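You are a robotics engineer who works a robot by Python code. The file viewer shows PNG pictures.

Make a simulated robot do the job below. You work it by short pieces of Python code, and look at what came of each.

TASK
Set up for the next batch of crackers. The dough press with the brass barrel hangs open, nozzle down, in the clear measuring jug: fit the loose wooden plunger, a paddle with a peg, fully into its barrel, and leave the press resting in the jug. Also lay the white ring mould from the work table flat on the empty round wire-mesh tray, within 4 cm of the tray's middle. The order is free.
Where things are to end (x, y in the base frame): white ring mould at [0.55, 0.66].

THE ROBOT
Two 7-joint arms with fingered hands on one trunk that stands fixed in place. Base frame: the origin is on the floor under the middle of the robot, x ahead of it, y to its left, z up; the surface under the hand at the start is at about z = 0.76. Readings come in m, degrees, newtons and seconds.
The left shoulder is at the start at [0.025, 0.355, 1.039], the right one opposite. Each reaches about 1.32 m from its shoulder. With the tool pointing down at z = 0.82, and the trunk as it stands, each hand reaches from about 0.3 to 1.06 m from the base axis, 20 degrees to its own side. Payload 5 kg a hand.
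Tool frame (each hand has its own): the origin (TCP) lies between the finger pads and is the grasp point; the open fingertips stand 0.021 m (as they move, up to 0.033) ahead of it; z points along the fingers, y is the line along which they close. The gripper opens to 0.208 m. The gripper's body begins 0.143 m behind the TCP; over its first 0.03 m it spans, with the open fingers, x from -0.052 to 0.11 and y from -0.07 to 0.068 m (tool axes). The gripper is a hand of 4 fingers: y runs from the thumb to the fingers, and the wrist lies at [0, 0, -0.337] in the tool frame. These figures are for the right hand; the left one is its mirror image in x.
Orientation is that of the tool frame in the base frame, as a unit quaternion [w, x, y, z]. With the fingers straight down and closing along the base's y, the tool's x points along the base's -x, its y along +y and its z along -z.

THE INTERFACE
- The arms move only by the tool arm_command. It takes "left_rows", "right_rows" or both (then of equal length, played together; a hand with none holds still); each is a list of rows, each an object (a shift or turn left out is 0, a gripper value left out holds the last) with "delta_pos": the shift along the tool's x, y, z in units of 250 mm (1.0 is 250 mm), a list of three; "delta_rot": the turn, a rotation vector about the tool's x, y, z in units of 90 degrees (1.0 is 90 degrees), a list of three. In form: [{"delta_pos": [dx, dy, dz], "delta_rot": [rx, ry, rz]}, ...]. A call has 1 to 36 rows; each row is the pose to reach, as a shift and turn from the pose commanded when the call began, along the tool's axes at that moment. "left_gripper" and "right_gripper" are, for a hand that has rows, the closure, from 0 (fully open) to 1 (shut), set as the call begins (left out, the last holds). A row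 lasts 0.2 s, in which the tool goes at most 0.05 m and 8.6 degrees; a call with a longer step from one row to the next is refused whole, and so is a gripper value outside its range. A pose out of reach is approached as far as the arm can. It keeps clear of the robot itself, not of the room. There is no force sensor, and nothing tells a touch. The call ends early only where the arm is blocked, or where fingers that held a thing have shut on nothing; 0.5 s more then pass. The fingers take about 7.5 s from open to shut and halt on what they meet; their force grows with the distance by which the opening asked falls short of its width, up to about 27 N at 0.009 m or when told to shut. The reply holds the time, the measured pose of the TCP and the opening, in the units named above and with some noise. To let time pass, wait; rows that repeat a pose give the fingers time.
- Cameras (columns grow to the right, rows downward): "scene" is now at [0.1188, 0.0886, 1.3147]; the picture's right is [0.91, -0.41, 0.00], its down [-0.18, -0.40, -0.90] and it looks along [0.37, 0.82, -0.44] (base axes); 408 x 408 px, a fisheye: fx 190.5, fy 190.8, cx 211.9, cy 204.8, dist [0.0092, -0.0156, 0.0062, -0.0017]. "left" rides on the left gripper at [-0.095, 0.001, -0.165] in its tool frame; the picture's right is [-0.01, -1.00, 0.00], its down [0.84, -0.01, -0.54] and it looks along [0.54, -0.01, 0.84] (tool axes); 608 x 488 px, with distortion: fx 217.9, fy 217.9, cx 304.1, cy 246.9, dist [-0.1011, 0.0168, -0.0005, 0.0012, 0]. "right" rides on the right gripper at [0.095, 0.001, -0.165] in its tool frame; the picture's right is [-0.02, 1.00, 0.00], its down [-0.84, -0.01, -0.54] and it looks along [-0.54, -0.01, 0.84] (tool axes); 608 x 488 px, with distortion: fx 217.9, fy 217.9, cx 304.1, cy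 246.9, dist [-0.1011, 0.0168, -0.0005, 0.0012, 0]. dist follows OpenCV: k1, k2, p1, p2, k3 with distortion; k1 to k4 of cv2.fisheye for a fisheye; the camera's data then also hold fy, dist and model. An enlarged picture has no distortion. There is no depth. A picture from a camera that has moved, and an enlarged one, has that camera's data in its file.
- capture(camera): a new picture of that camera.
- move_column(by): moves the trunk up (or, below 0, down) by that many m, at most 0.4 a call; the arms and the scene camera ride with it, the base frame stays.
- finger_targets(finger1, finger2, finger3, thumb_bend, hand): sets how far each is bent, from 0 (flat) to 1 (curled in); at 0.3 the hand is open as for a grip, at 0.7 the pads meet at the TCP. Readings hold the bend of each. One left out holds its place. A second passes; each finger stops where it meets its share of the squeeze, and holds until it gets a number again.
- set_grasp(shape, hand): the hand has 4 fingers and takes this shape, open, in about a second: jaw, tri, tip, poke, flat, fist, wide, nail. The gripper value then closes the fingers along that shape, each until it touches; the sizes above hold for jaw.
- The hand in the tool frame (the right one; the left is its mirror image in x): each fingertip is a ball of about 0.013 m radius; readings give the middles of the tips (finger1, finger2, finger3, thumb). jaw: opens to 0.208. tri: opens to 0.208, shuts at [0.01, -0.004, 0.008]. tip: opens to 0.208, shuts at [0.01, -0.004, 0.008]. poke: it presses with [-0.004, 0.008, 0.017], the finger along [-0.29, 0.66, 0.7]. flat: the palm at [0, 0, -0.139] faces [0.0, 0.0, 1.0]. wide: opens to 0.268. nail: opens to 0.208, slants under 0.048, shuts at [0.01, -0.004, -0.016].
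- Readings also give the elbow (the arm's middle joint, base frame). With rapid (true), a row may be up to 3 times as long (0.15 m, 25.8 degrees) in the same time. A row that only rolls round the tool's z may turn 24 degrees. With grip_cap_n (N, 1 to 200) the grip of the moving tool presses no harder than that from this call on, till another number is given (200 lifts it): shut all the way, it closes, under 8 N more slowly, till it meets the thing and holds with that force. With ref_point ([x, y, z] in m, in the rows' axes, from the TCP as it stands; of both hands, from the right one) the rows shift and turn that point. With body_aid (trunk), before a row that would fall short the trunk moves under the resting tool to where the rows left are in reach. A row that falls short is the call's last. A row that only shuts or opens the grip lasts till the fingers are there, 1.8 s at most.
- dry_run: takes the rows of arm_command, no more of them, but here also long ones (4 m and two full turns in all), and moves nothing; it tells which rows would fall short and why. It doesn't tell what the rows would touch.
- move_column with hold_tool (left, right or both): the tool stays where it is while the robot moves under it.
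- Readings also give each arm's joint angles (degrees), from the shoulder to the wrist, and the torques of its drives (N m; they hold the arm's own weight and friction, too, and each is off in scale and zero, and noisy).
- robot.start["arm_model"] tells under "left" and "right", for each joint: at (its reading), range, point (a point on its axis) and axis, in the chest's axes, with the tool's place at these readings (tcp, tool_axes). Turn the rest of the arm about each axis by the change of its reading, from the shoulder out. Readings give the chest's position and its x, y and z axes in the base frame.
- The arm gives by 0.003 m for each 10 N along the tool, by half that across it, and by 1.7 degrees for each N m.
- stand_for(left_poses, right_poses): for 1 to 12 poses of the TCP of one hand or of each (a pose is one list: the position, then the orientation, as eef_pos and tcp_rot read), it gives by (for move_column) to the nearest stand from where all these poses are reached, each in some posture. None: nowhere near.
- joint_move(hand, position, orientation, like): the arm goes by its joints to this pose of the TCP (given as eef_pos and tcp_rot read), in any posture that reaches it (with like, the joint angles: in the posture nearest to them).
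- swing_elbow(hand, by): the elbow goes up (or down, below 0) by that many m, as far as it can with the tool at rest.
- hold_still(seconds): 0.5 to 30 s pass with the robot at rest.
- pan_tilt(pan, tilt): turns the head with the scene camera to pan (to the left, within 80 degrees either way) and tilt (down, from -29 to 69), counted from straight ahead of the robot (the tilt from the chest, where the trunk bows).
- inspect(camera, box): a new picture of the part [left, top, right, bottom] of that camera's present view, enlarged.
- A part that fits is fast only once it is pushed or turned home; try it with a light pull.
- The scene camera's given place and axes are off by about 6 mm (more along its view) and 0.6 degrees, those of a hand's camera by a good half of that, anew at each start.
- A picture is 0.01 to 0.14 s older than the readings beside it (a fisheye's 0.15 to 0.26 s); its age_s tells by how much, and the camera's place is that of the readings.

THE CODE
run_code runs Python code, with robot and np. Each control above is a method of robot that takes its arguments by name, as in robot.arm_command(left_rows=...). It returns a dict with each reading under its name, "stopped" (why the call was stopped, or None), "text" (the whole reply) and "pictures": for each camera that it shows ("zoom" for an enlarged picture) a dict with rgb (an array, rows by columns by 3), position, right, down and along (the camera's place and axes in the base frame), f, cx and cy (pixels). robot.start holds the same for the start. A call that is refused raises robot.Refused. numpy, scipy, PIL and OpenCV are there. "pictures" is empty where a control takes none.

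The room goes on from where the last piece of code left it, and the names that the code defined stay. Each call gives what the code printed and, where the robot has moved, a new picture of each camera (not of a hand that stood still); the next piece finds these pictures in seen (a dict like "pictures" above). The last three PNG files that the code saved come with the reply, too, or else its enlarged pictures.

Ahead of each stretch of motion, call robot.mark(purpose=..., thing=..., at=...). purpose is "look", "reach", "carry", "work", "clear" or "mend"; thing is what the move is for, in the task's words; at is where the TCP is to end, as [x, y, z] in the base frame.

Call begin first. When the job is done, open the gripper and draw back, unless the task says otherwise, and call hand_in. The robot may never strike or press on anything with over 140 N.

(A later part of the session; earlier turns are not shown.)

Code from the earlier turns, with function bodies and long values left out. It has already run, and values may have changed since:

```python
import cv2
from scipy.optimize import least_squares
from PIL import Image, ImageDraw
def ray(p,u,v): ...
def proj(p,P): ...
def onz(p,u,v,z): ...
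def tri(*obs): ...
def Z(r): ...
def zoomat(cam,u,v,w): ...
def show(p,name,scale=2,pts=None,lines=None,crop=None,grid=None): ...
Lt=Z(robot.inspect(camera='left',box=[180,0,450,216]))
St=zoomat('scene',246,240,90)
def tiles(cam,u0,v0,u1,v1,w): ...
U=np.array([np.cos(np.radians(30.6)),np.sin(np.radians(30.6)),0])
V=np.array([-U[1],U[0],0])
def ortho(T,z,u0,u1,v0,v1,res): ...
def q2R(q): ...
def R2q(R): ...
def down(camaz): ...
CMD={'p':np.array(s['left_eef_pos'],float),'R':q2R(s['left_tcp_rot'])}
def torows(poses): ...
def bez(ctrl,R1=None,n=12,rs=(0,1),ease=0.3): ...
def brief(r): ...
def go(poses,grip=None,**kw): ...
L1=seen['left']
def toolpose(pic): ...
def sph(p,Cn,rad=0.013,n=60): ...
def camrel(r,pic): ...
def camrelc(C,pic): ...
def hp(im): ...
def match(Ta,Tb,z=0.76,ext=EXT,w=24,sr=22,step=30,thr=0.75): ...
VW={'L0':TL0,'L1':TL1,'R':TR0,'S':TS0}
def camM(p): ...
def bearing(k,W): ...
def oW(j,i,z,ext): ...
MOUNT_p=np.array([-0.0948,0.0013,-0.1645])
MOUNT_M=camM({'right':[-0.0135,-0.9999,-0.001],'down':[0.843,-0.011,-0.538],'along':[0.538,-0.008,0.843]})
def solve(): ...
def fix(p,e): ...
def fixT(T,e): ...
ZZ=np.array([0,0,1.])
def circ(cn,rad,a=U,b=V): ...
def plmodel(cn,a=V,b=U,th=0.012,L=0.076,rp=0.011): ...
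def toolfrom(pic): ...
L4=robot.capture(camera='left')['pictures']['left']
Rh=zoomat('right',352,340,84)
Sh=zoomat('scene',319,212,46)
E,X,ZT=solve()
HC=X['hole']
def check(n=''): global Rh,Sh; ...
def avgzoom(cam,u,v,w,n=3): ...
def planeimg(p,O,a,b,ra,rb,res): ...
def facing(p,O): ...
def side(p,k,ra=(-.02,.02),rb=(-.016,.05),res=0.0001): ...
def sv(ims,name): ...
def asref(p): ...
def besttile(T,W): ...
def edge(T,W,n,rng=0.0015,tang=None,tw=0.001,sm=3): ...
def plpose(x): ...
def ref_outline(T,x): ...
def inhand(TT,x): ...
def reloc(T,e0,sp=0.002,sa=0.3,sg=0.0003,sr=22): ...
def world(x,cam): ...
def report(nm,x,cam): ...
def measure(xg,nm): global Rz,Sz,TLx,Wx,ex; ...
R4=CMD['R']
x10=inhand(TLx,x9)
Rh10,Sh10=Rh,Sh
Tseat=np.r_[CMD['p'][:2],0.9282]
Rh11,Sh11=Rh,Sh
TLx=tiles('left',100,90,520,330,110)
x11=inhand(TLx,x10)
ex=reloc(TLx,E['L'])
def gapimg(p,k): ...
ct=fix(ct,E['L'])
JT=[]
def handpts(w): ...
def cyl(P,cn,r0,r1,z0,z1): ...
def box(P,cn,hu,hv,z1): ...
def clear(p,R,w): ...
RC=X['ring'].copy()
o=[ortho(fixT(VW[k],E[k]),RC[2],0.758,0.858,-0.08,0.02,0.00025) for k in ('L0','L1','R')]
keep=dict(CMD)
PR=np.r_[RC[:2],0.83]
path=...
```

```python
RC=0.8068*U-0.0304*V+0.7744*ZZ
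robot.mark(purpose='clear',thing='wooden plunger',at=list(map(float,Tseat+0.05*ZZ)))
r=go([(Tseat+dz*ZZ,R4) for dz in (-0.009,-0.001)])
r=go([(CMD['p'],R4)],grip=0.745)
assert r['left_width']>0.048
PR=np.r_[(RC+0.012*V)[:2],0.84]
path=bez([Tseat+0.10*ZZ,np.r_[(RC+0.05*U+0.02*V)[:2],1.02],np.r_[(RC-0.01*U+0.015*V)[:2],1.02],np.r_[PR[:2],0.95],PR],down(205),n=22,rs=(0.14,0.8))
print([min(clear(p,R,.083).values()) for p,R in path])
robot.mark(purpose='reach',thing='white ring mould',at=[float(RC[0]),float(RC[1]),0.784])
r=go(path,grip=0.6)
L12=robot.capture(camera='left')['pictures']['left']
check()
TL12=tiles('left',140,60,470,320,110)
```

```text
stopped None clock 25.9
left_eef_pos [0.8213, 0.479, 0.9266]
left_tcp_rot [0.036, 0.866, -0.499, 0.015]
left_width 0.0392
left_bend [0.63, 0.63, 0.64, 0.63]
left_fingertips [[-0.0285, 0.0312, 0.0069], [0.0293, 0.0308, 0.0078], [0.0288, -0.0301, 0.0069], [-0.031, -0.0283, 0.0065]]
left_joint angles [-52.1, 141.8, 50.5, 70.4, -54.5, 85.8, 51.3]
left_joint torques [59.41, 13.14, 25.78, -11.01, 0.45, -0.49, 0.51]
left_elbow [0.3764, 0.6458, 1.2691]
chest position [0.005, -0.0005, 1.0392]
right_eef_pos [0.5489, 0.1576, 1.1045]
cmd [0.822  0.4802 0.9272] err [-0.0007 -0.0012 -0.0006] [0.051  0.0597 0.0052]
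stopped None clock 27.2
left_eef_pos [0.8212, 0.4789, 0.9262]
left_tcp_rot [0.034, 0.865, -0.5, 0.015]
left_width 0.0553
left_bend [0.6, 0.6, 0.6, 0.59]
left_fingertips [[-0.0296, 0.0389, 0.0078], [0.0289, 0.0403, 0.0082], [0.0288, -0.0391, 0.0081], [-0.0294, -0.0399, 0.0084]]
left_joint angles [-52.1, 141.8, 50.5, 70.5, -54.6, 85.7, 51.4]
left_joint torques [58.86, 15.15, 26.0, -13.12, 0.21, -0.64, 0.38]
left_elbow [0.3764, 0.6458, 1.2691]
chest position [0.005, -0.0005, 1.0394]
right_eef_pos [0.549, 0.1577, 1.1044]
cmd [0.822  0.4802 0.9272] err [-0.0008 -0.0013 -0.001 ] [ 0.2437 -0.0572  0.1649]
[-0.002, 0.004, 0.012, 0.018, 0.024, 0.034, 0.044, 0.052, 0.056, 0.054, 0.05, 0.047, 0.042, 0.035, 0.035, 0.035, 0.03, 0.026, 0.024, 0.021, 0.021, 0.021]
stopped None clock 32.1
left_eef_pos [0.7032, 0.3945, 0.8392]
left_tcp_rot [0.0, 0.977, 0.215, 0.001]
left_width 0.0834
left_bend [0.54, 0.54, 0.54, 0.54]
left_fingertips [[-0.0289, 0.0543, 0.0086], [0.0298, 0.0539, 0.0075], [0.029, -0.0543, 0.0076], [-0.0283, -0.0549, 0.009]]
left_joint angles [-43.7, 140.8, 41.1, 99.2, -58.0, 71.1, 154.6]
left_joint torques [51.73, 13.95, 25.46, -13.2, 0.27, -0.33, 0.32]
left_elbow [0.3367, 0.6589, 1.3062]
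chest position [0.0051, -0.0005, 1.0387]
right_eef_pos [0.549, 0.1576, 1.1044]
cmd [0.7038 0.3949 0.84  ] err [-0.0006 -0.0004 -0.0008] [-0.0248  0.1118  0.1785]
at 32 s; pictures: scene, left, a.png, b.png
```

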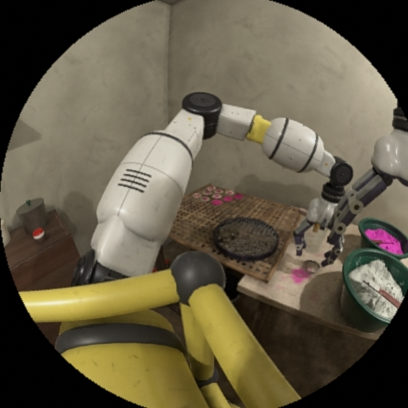

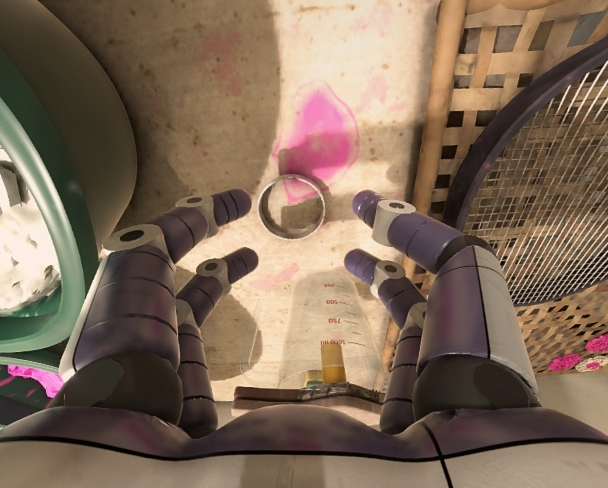

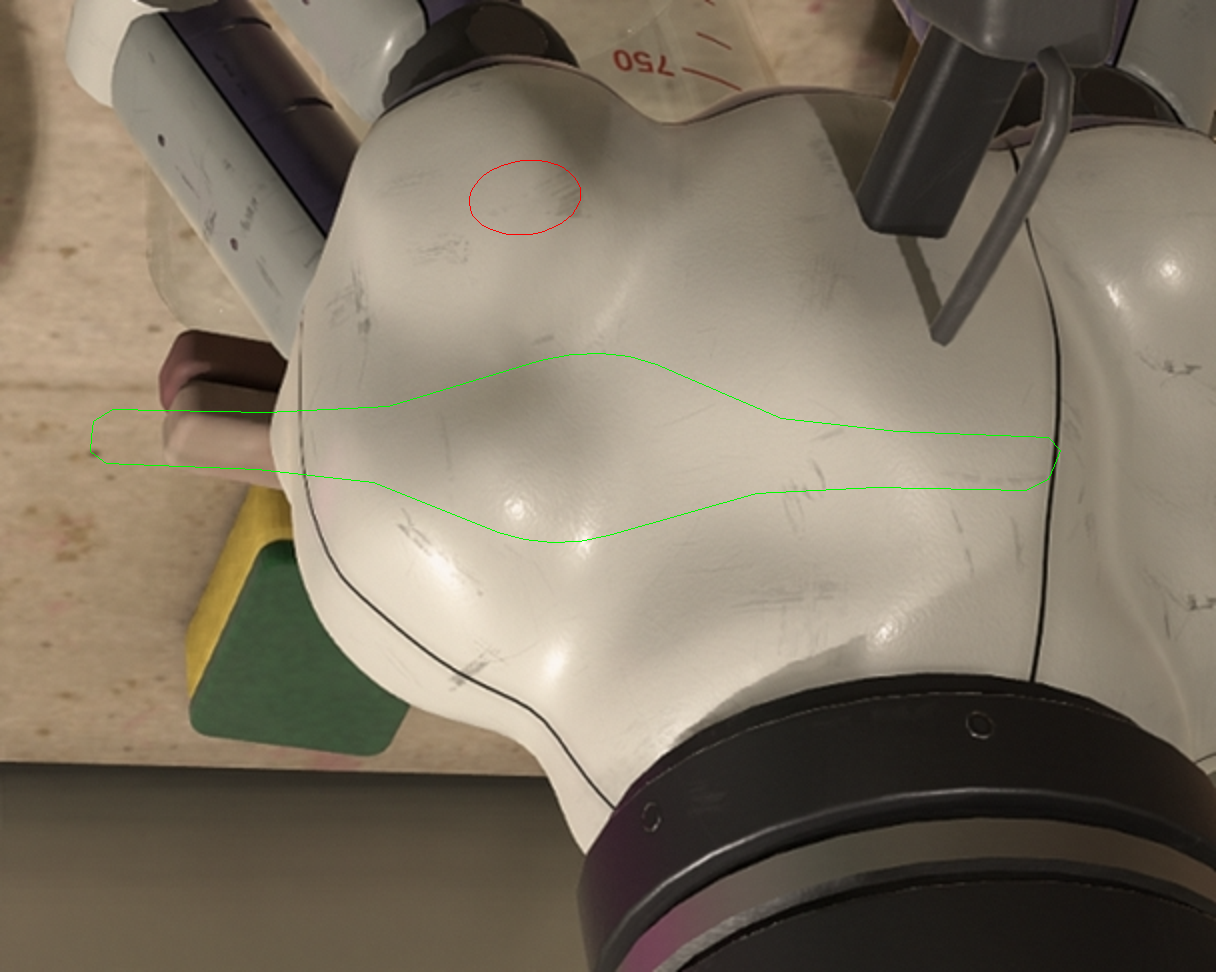

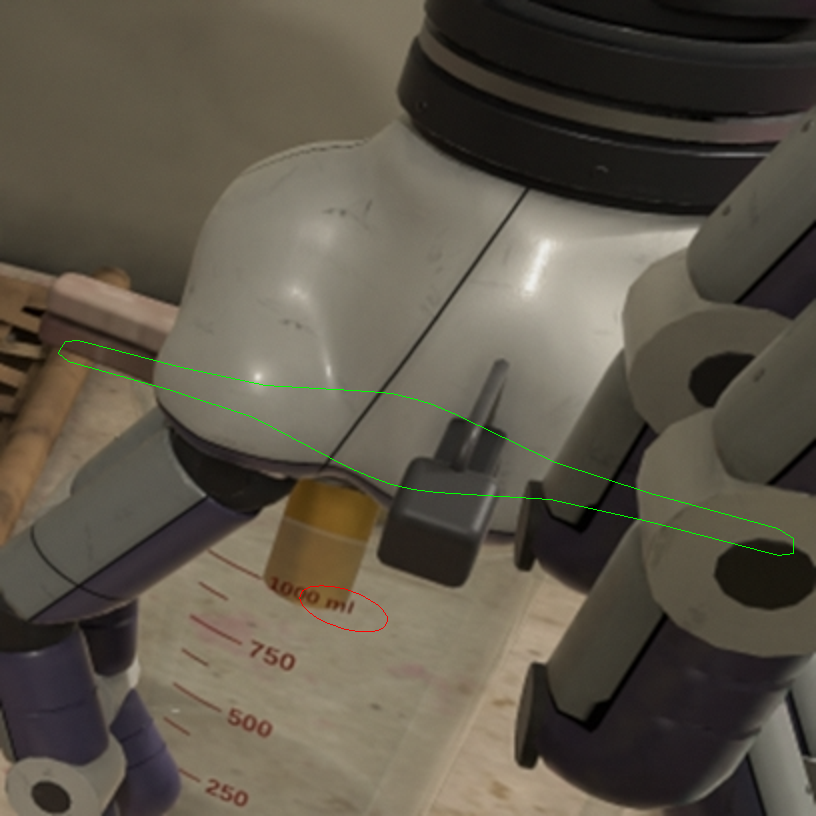

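```python
e12=reloc(TL12,E['L'])
tp,tR=toolfrom(fix(TL12[0],e12-E['L']));print('tool',tp,'tool-cmd',tp-CMD['p'],np.degrees((CMD['R'].inv()*tR).as_rotvec()))
Lj=zoomat('left',315,345,200)
show(fix(Lj,e12),'a.png',2,grid=50,lines=[circ(np.r_[HC[:2],ZT],.046),circ(np.r_[HC[:2],.9066],.058)])
Sj=zoomat('scene',315,235,70)
show(fix(Sj,E['S']),'b.png',2,grid=50,lines=[circ(np.r_[HC[:2],ZT],.046),circ(np.r_[HC[:2],.9066],.058)])
Image.fromarray(ortho(fixT(TL12,e12),RC[2],0.758,0.858,-0.08,0.02,0.00025)).save('c.png')
a_=onz(fix(Rh,E['R']),84,220,0.9287);b_=onz(fix(Sh,E['S']),28,139,0.9287);print(a_,b_,(a_+b_)/2-HC,np.linalg.norm(a_-b_),np.degrees(np.arctan2(*(b_-a_)[1::-1])))
```

```text
reloc n 221 [1.4018 0.5138 0.0751] [ 0.1306  0.1127 -0.0647] res 0.0819024832632298
tool [0.7031 0.3952 0.84  ] tool-cmd [-0.0007  0.0003  0.    ] [ 0.0457  0.1379 -0.0609]
[0.8515 0.3934 0.9287] [0.7878 0.5869 0.9287] [-0.0015  0.013   0.0111] 0.20373762801122164 108.24144511524148
at 32 s; pictures: a.png, b.png, c.png
```

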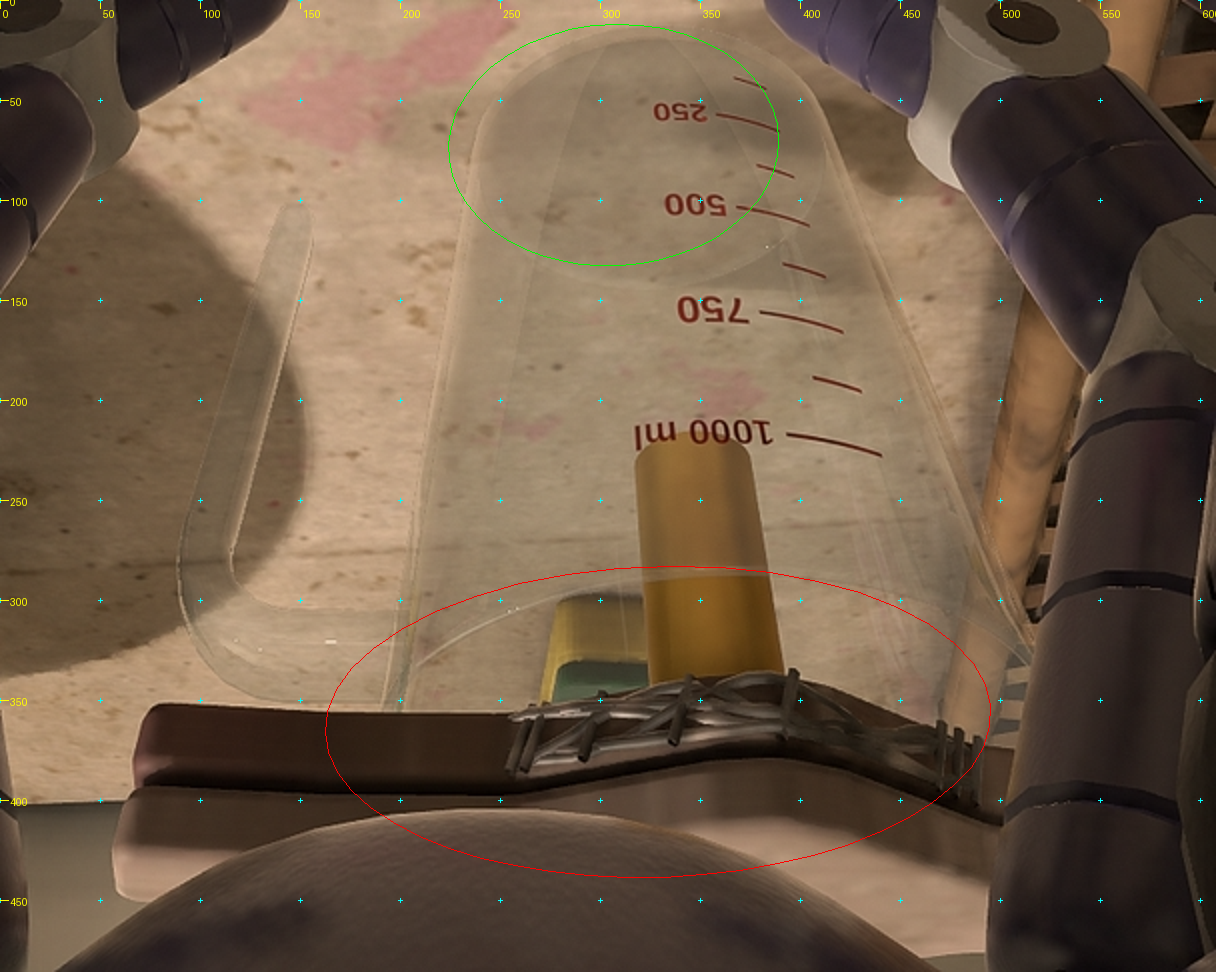

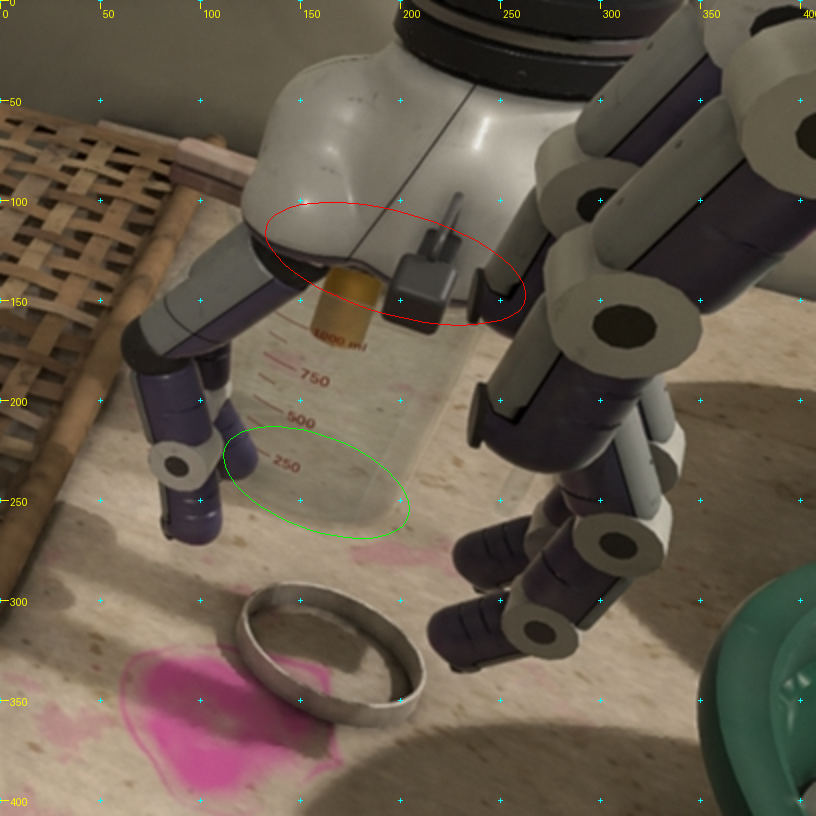

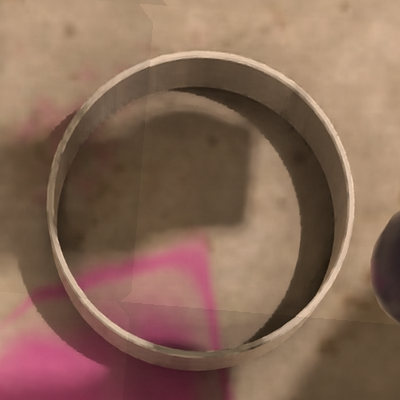

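```python
Sf=zoomat('scene',318,256,50);Sff=fix(Sf,E['S'])
Rf=zoomat('right',345,262,100);Rff=fix(Rf,E['R'])
tips=tp+tR.apply(r['left_fingertips'])
ims=[]
for p in (Sff,Rff):
    im,xs,ys=planeimg(p,tp+tR.apply([-0.029,0,0]),tR.apply([0,1,0]),ZZ,(-.11,.11),(-.045,.05),0.0002)
    im=np.clip(im,0,255).astype(np.uint8).copy()
    for y in(-.0547,.0547):cv2.circle(im,(int((y+.11)/.0002),int((.05+.0084)/.0002)),65,(0,255,0),1)
    ims.append(im)
Image.fromarray(np.vstack(ims)).save('a.png')
show(Sff,'b.png',3,lines=[sph(Sff,t) for t in tips],crop=(0,80,408,360))
```

```text
at 32 s; pictures: a.png, b.png
```

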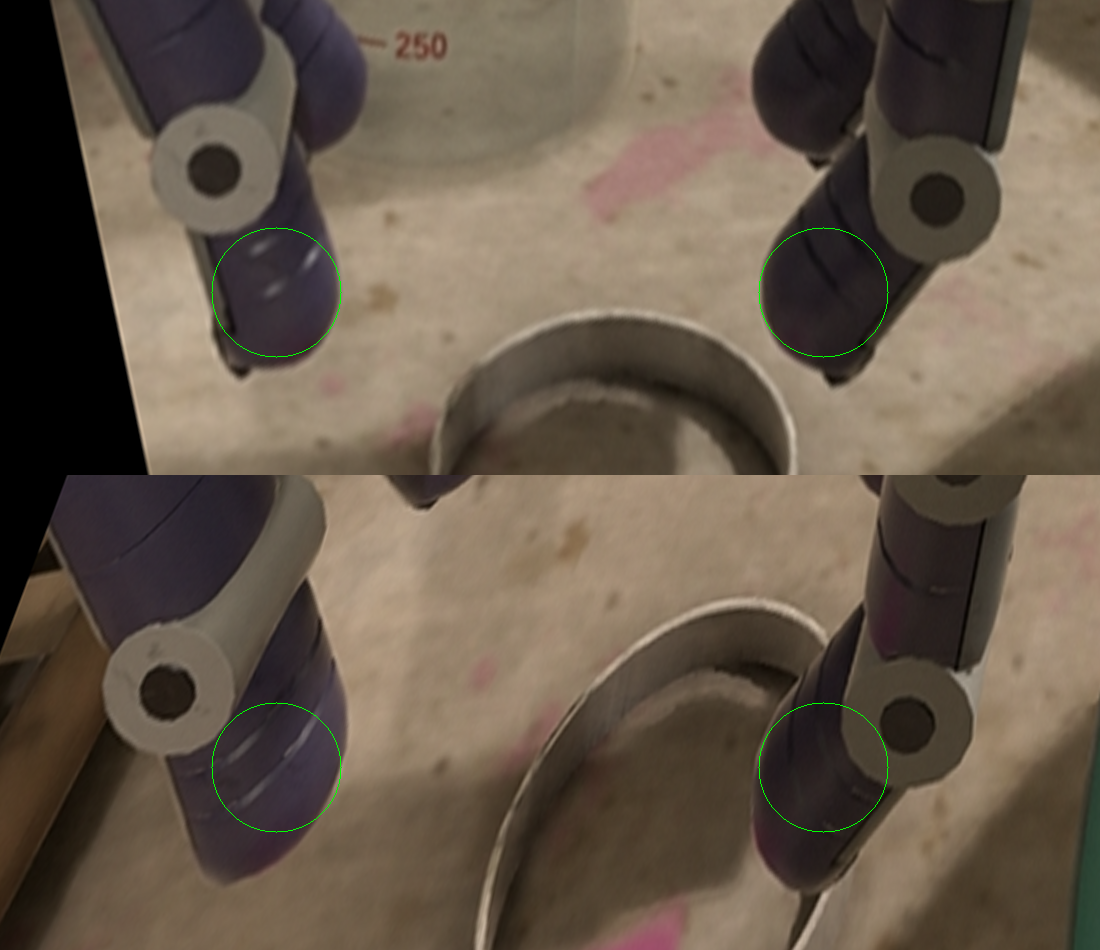

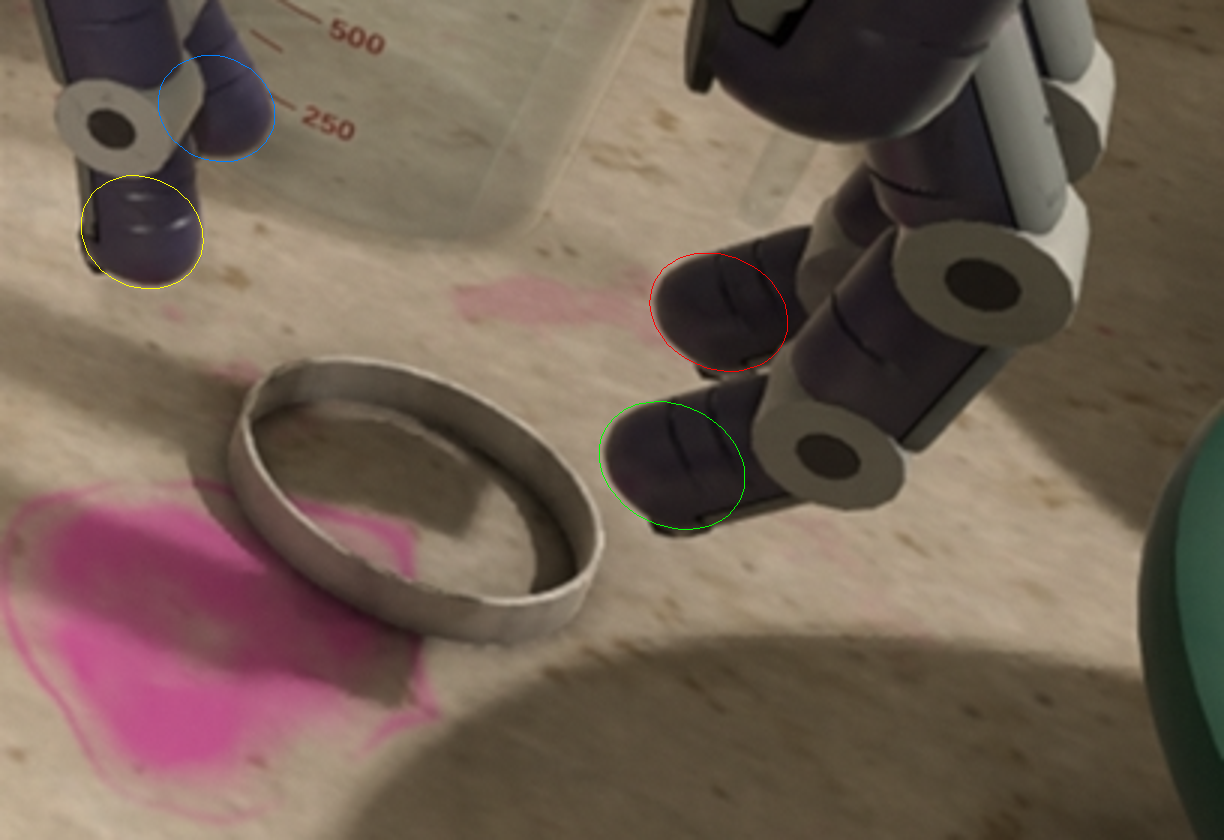

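```python
RC=0.8074*U-0.0303*V+0.7744*ZZ
GR=np.r_[RC[:2]+[0.0007,-0.0003],0.7837]
robot.mark(purpose='reach',thing='white ring mould',at=list(map(float,GR)))
r=go(bez([GR+0.03*ZZ,GR+0.02*ZZ,GR],None,n=7),grip=0.64)
assert r['stopped'] is None
r=go([(CMD['p'],CMD['R'])],grip=1.0,grip_cap_n=8)
TL13=tiles('left',140,60,470,320,110)
e13=reloc(TL13,E['L'])
tp,tR=toolfrom(fix(TL13[0],e13-E['L']));print('tool',tp,'tool-cmd',tp-CMD['p'])
Lr=zoomat('left',303,235,170)
show(fix(Lr,e13),'a.png',2,lines=[circ(RC,.0384)])
Sf=zoomat('scene',312,266,50)
show(fix(Sf,E['S']),'b.png',2,lines=[circ(RC,.0384)])
```

```text
stopped None clock 33.8
left_eef_pos [0.7105, 0.3852, 0.7833]
left_tcp_rot [0.0, 0.977, 0.215, 0.001]
left_width 0.0751
left_bend [0.56, 0.56, 0.56, 0.55]
left_fingertips [[-0.0294, 0.0499, 0.0078], [0.0292, 0.05, 0.0084], [0.0292, -0.0496, 0.0079], [-0.0292, -0.0499, 0.0077]]
left_joint angles [-47.9, 142.1, 40.2, 99.6, -60.3, 66.4, 156.2]
left_joint torques [54.01, 11.67, 25.4, -10.14, 0.13, -0.38, 0.2]
left_elbow [0.3585, 0.6477, 1.2905]
chest position [0.0058, -0.0007, 1.0411]
right_eef_pos [0.5492, 0.1577, 1.1041]
cmd [0.7111 0.3846 0.7837] err [-0.0006  0.0006 -0.0004] [-0.0248  0.1118  0.1785]
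stopped None clock 35.6
left_eef_pos [0.7103, 0.3852, 0.7833]
left_tcp_rot [0.0, 0.977, 0.215, 0.001]
left_width 0.0541
left_bend [0.6, 0.6, 0.6, 0.6]
left_fingertips [[-0.0287, 0.0389, 0.0071], [0.0287, 0.0403, 0.0086], [0.029, -0.0401, 0.0086], [-0.029, -0.0393, 0.0078]]
left_joint angles [-47.9, 142.1, 40.2, 99.6, -60.3, 66.4, 156.2]
left_joint torques [53.93, 12.56, 25.88, -11.41, 0.37, -0.26, 0.25]
left_elbow [0.3611, 0.6475, 1.2916]
chest position [0.0058, -0.0007, 1.041]
right_eef_pos [0.5492, 0.1577, 1.1042]
cmd [0.7111 0.3846 0.7837] err [-0.0008  0.0006 -0.0004] [-0.0248  0.1118  0.1785]
  reloc n 100 [1.9279 1.946  1.5911] [ 0.0132 -0.0052 -0.0727] res 0.08263305398287234
tool [0.7103 0.3855 0.7842] tool-cmd [-0.0008  0.0009  0.0005]
at 36 s; pictures: scene, left, a.png, b.png
```

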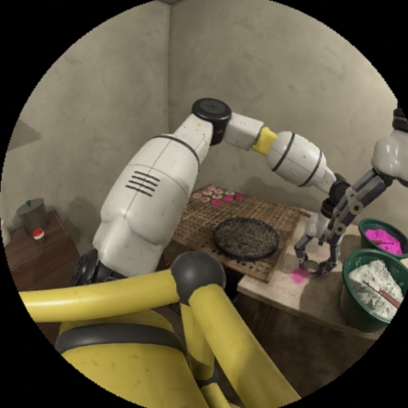

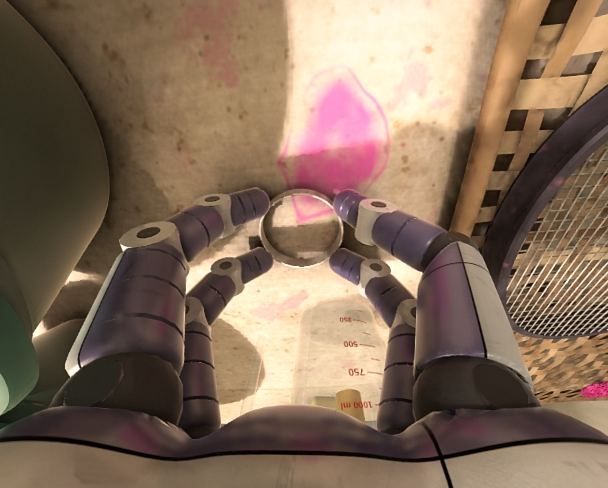

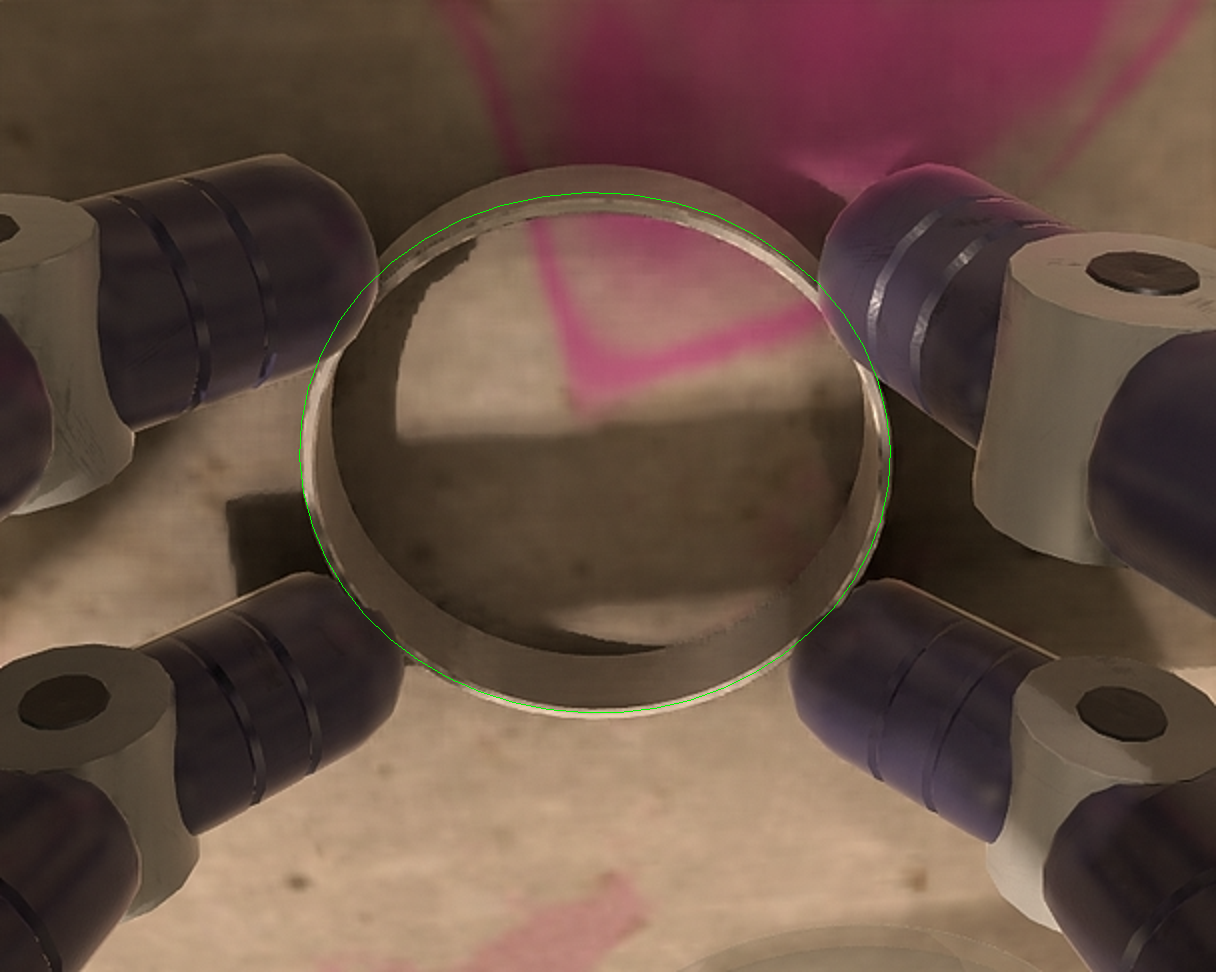

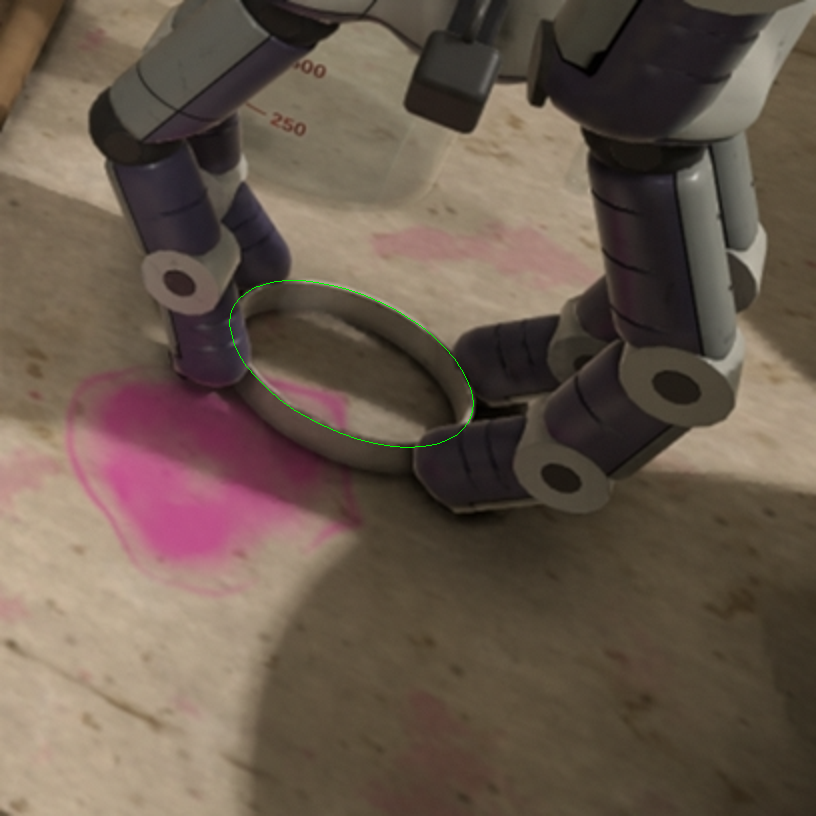

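```python
Ltf=fix(Lt,E['L0']);Stf=fix(St,E['S'])
print('tray spots',tri((Ltf,436,379),(Stf,296,238)),tri((Ltf,469,293),(Stf,329,204)))
Lm2=fix(zoomat('left',545,240,125),e13)
cn=np.array([.547,.663,0])
def g2(im):
    g=np.log(cv2.cvtColor(np.clip(im,0,255),cv2.COLOR_RGB2GRAY)+8);return cv2.GaussianBlur(g,(0,0),1)-cv2.GaussianBlur(g,(0,0),4)
for nm,other,rb in (('scene',Stf,(-.08,.08)),('now',Lm2,(-.12,-.04)),('L4',fix(L4,E['L4']),(-.12,-.03))):
    out=[]
    for z in np.arange(.803,.827,.001):
        a=g2(planeimg(Ltf,cn+z*ZZ,U,V,(-.02,.06),rb,.0005)[0]);b=g2(planeimg(other,cn+z*ZZ,U,V,(-.02,.06),rb,.0005)[0])
        out.append((round(z,3),round(float(np.corrcoef(a.ravel(),b.ravel())[0,1]),2)))
    print(nm,sorted(out,key=lambda t:-t[1])[:4])
P=np.array([onz(Ltf,*uv,.816) for uv in [(302,52),(125,270),(473,250),(292,465),(200,92),(420,110),(180,412),(420,402)]])
print(least_squares(lambda x:np.linalg.norm(P[:,:2]-x[:2],axis=1)-x[2],[.55,.66,.15]).x)
show(Lm2,'a.png',1.5)
```

```text
tray spots (array([0.5752, 0.5186, 0.813 ]), array([0.0003, 0.0003])) (array([0.6415, 0.5466, 0.8119]), array([0.0001, 0.0001]))
scene [(np.float64(0.815), 0.1), (np.float64(0.811), 0.07), (np.float64(0.816), 0.07), (np.float64(0.814), 0.06)]
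now [(np.float64(0.812), 0.1), (np.float64(0.807), 0.06), (np.float64(0.816), 0.06), (np.float64(0.821), 0.04)]
L4 [(np.float64(0.806), 0.07), (np.float64(0.807), 0.07), (np.float64(0.805), 0.06), (np.float64(0.808), 0.05)]
[0.5498 0.664  0.1477]
at 36 s; pictures: a.png
```

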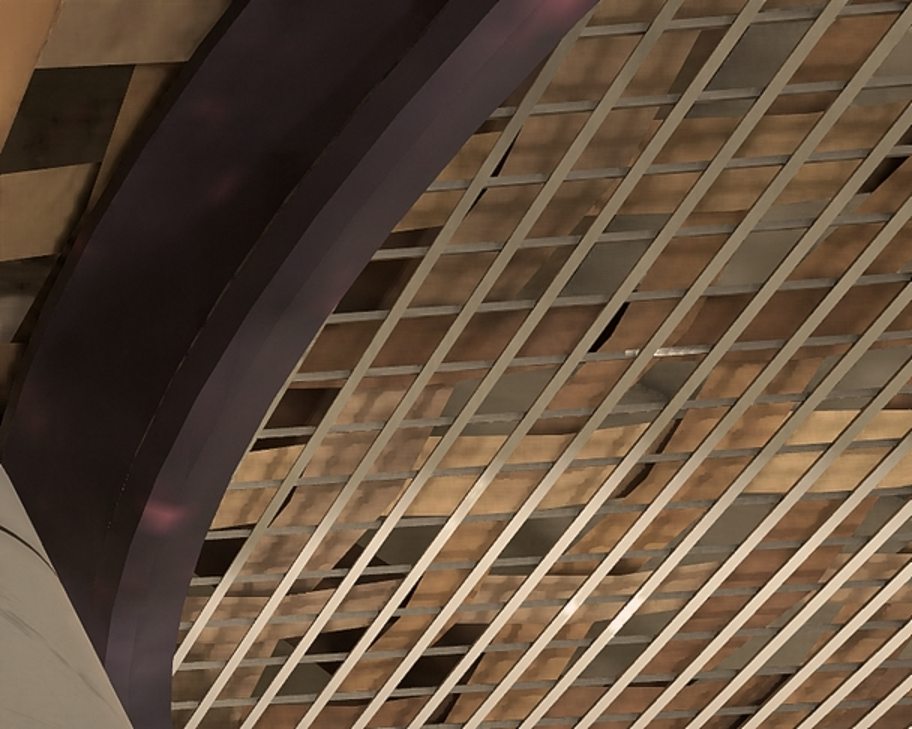

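```python
HC_old=HC.copy();HC=HC_old+[-0.0015,0.013,0]
TT_=np.array([0.5505,0.662,0.853])
path=bez([GR+0.09*ZZ+0.005*V,GR+0.13*ZZ+0.08*V,TT_+0.06*ZZ-0.01*V,TT_],None,n=18)
for p,R in path:print(round(p@U,3),round(p@V,3),round(p[2]-.023,3),min(clear(p,R,.055).values()))
t=robot.dry_run(left_rows=torows(path))['text'];print(t);assert t.startswith('every row')
robot.mark(purpose='carry',thing='white ring mould',at=[0.55,0.662,0.836])
r=go(path)
L14=robot.capture(camera='left')['pictures']['left']
Lr2=zoomat('left',303,235,170)
show(dict(Lr2,**{k:fix(Lr,e13)[k] for k in('position','right','down','along')}),'a.png',2,lines=[circ(RC,.0384)])
Lm3=zoomat('left',303,120,220)
St2=zoomat('scene',246,235,80);show(St2,'b.png',2)
```

```text
0.808 -0.031 0.765 0.026
0.808 -0.029 0.775 0.025
0.808 -0.026 0.79 0.026
0.808 -0.017 0.809 0.03
0.808 -0.0 0.829 0.045
0.808 0.024 0.846 0.054
0.808 0.051 0.857 0.047
0.809 0.08 0.865 0.046
0.809 0.109 0.87 0.051
0.809 0.139 0.873 0.063
0.809 0.169 0.873 0.079
0.81 0.198 0.871 0.092
0.81 0.228 0.867 0.097
0.81 0.253 0.86 0.105
0.811 0.272 0.852 0.113
0.811 0.284 0.842 0.119
0.811 0.289 0.834 0.121
0.811 0.29 0.83 0.122
every row is in reach
left fingertips at the last pose, as now bent (base frame): [[0.541, 0.615, 0.845], [0.594, 0.638, 0.845], [0.56, 0.711, 0.845], [0.508, 0.685, 0.845]]
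clock: 37.5
left_eef_pos: [0.6971, 0.4072, 0.8472]
left_tcp_rot: [-0.002, 0.976, 0.216, -0.001]
left_width: 0.0465
left_shape: jaw
left_bend: [0.63, 0.63, 0.62, 0.62]
left_fingertips: [[-0.0289, 0.0333, 0.0066], [0.0292, 0.0328, 0.0073], [0.0293, -0.0347, 0.0078], [-0.0291, -0.0312, 0.0059]]
left_joint angles: [-42.8, 139.5, 40.9, 99.6, -58.1, 72.3, 153.8]
left_joint torques: [51.89, 14.86, 27.27, -13.07, 0.33, -0.09, 0.18]
left_elbow: [0.3262, 0.667, 1.3109]
right_eef_pos: [0.5494, 0.1578, 1.104]
right_tcp_rot: [-0.001, -0.292, 0.956, -0.001]
right_width: 0.2081
right_shape: jaw
right_bend: [0.3, 0.3, 0.3, 0.3]
right_fingertips: [[0.0291, 0.1157, 0.0095], [-0.0291, 0.1162, 0.0096], [-0.0287, -0.1161, 0.0092], [0.0296, -0.1168, 0.0077]]
right_joint angles: [131.3, -3.4, -93.7, 72.2, -50.0, 96.4, 132.7]
right_joint torques: [49.63, 19.58, 19.66, -15.83, -0.52, 0.26, -0.01]
right_elbow: [0.4133, -0.2859, 1.3671]
left joints allow a turn about the tool's z of: [330.0, -20.0]
trunk travel left (down, up): [-0.418, 0.203]
chest position: [0.006, -0.0007, 1.0413]
chest axes: [[0.9998, 0.0, -0.0206], [0.0, 1.0, 0.0], [0.0206, 0.0, 0.9998]]
head pan, tilt: [65.9, 26.1]
stopped in row 5 (left hand): the held thing left the tool; the commanded pose is now the measured one
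stopped stopped in row 5 (left hand): the held thing left the tool; the commanded pose is now the measured one clock 37.5
left_eef_pos [0.6971, 0.4072, 0.8472]
left_tcp_rot [-0.002, 0.976, 0.216, -0.001]
left_width 0.0465
left_bend [0.63, 0.63, 0.62, 0.62]
left_fingertips [[-0.0289, 0.0333, 0.0066], [0.0292, 0.0328, 0.0073], [0.0293, -0.0347, 0.0078], [-0.0291, -0.0312, 0.0059]]
left_joint angles [-42.8, 139.5, 40.9, 99.6, -58.1, 72.3, 153.8]
left_joint torques [51.89, 14.86, 27.27, -13.07, 0.33, -0.09, 0.18]
left_elbow [0.3262, 0.667, 1.3109]
chest position [0.006, -0.0007, 1.0413]
right_eef_pos [0.5494, 0.1578, 1.104]
cmd [0.6971 0.4072 0.8472] err [0. 0. 0.] [0. 0. 0.]
at 37 s; pictures: scene, left, a.png, b.png
```

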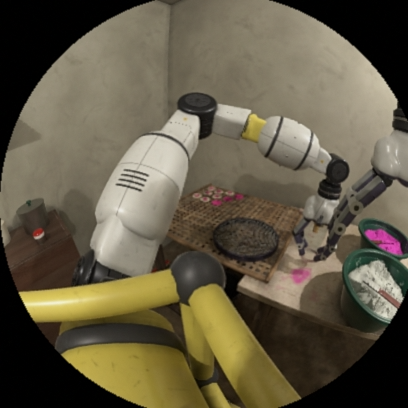

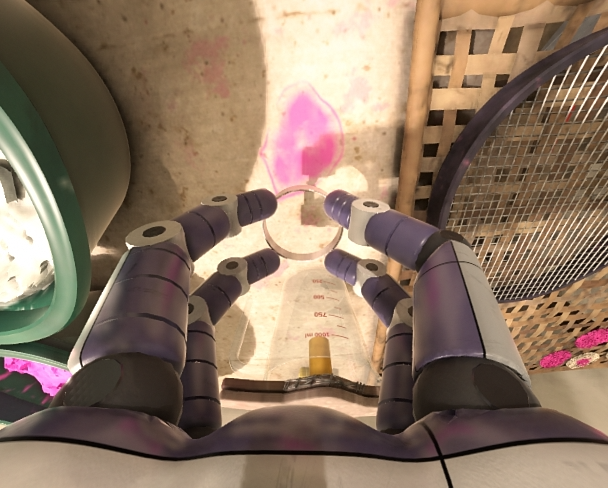

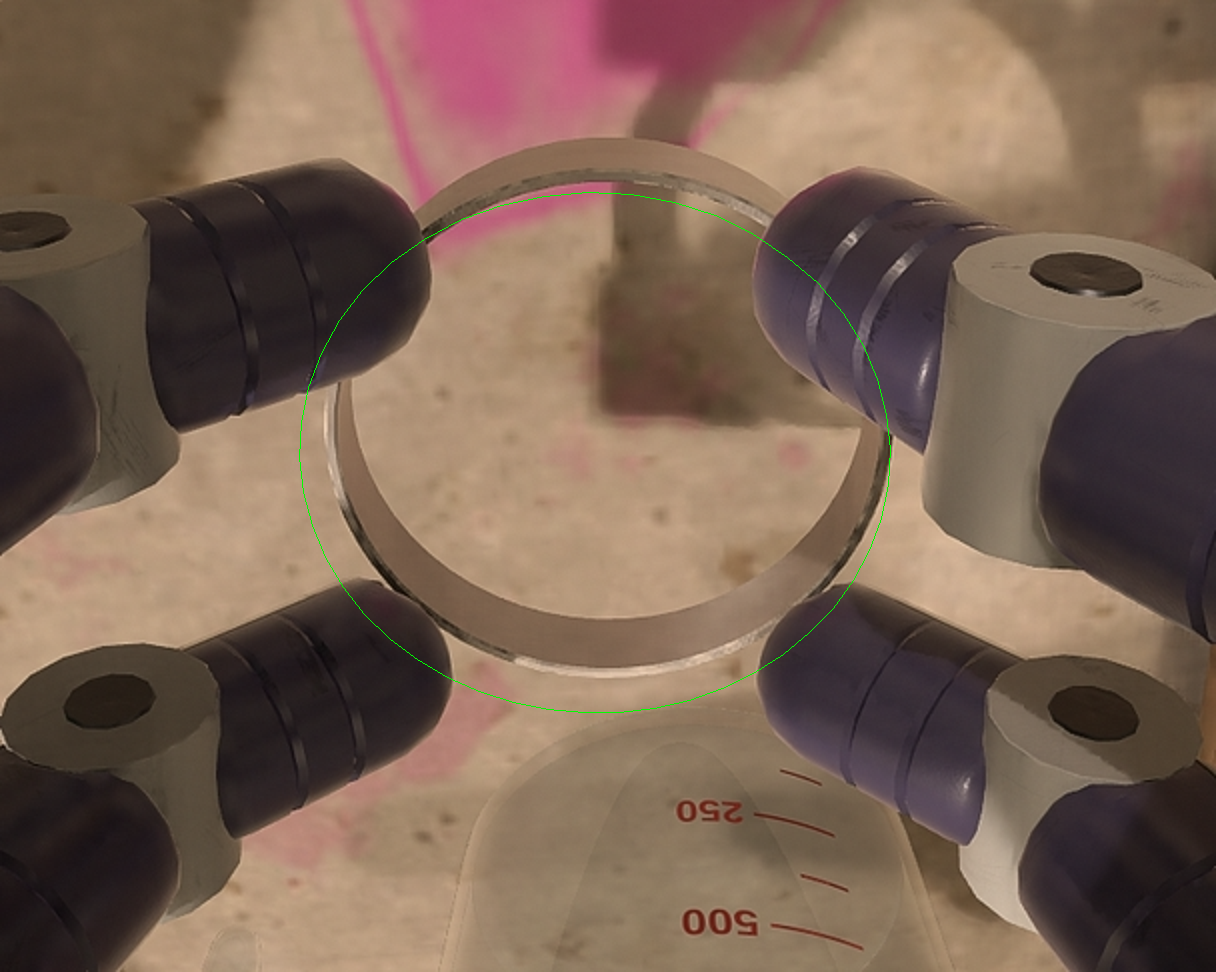

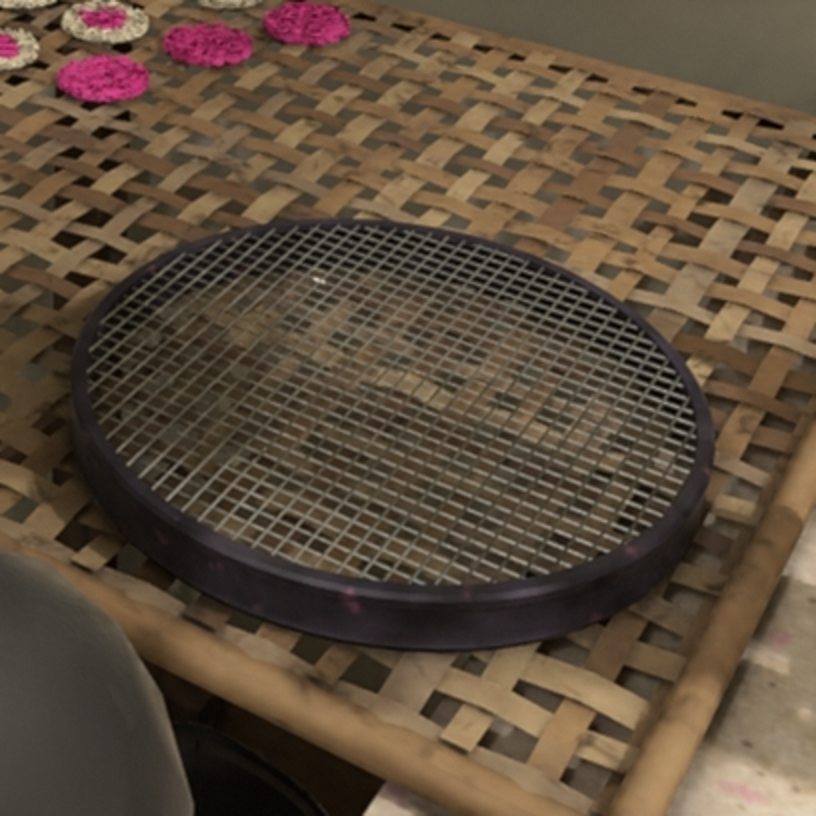

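```python
Sf=zoomat('scene',312,260,50)
show(fix(Sf,E['S']),'b.png',2.5,lines=[circ(RC,.0384)])
Rf=zoomat('right',350,262,100)
show(fix(Rf,E['R']),'c.png',2,lines=[circ(RC,.0384)])
Lr3=zoomat('left',303,235,170)
show(dict(Lr3,**{k:fix(Lr,e13)[k] for k in('position','right','down','along')}),'a.png',1.5,lines=[circ(RC,.0384)])
```

```text
at 37 s; pictures: b.png, c.png, a.png
```

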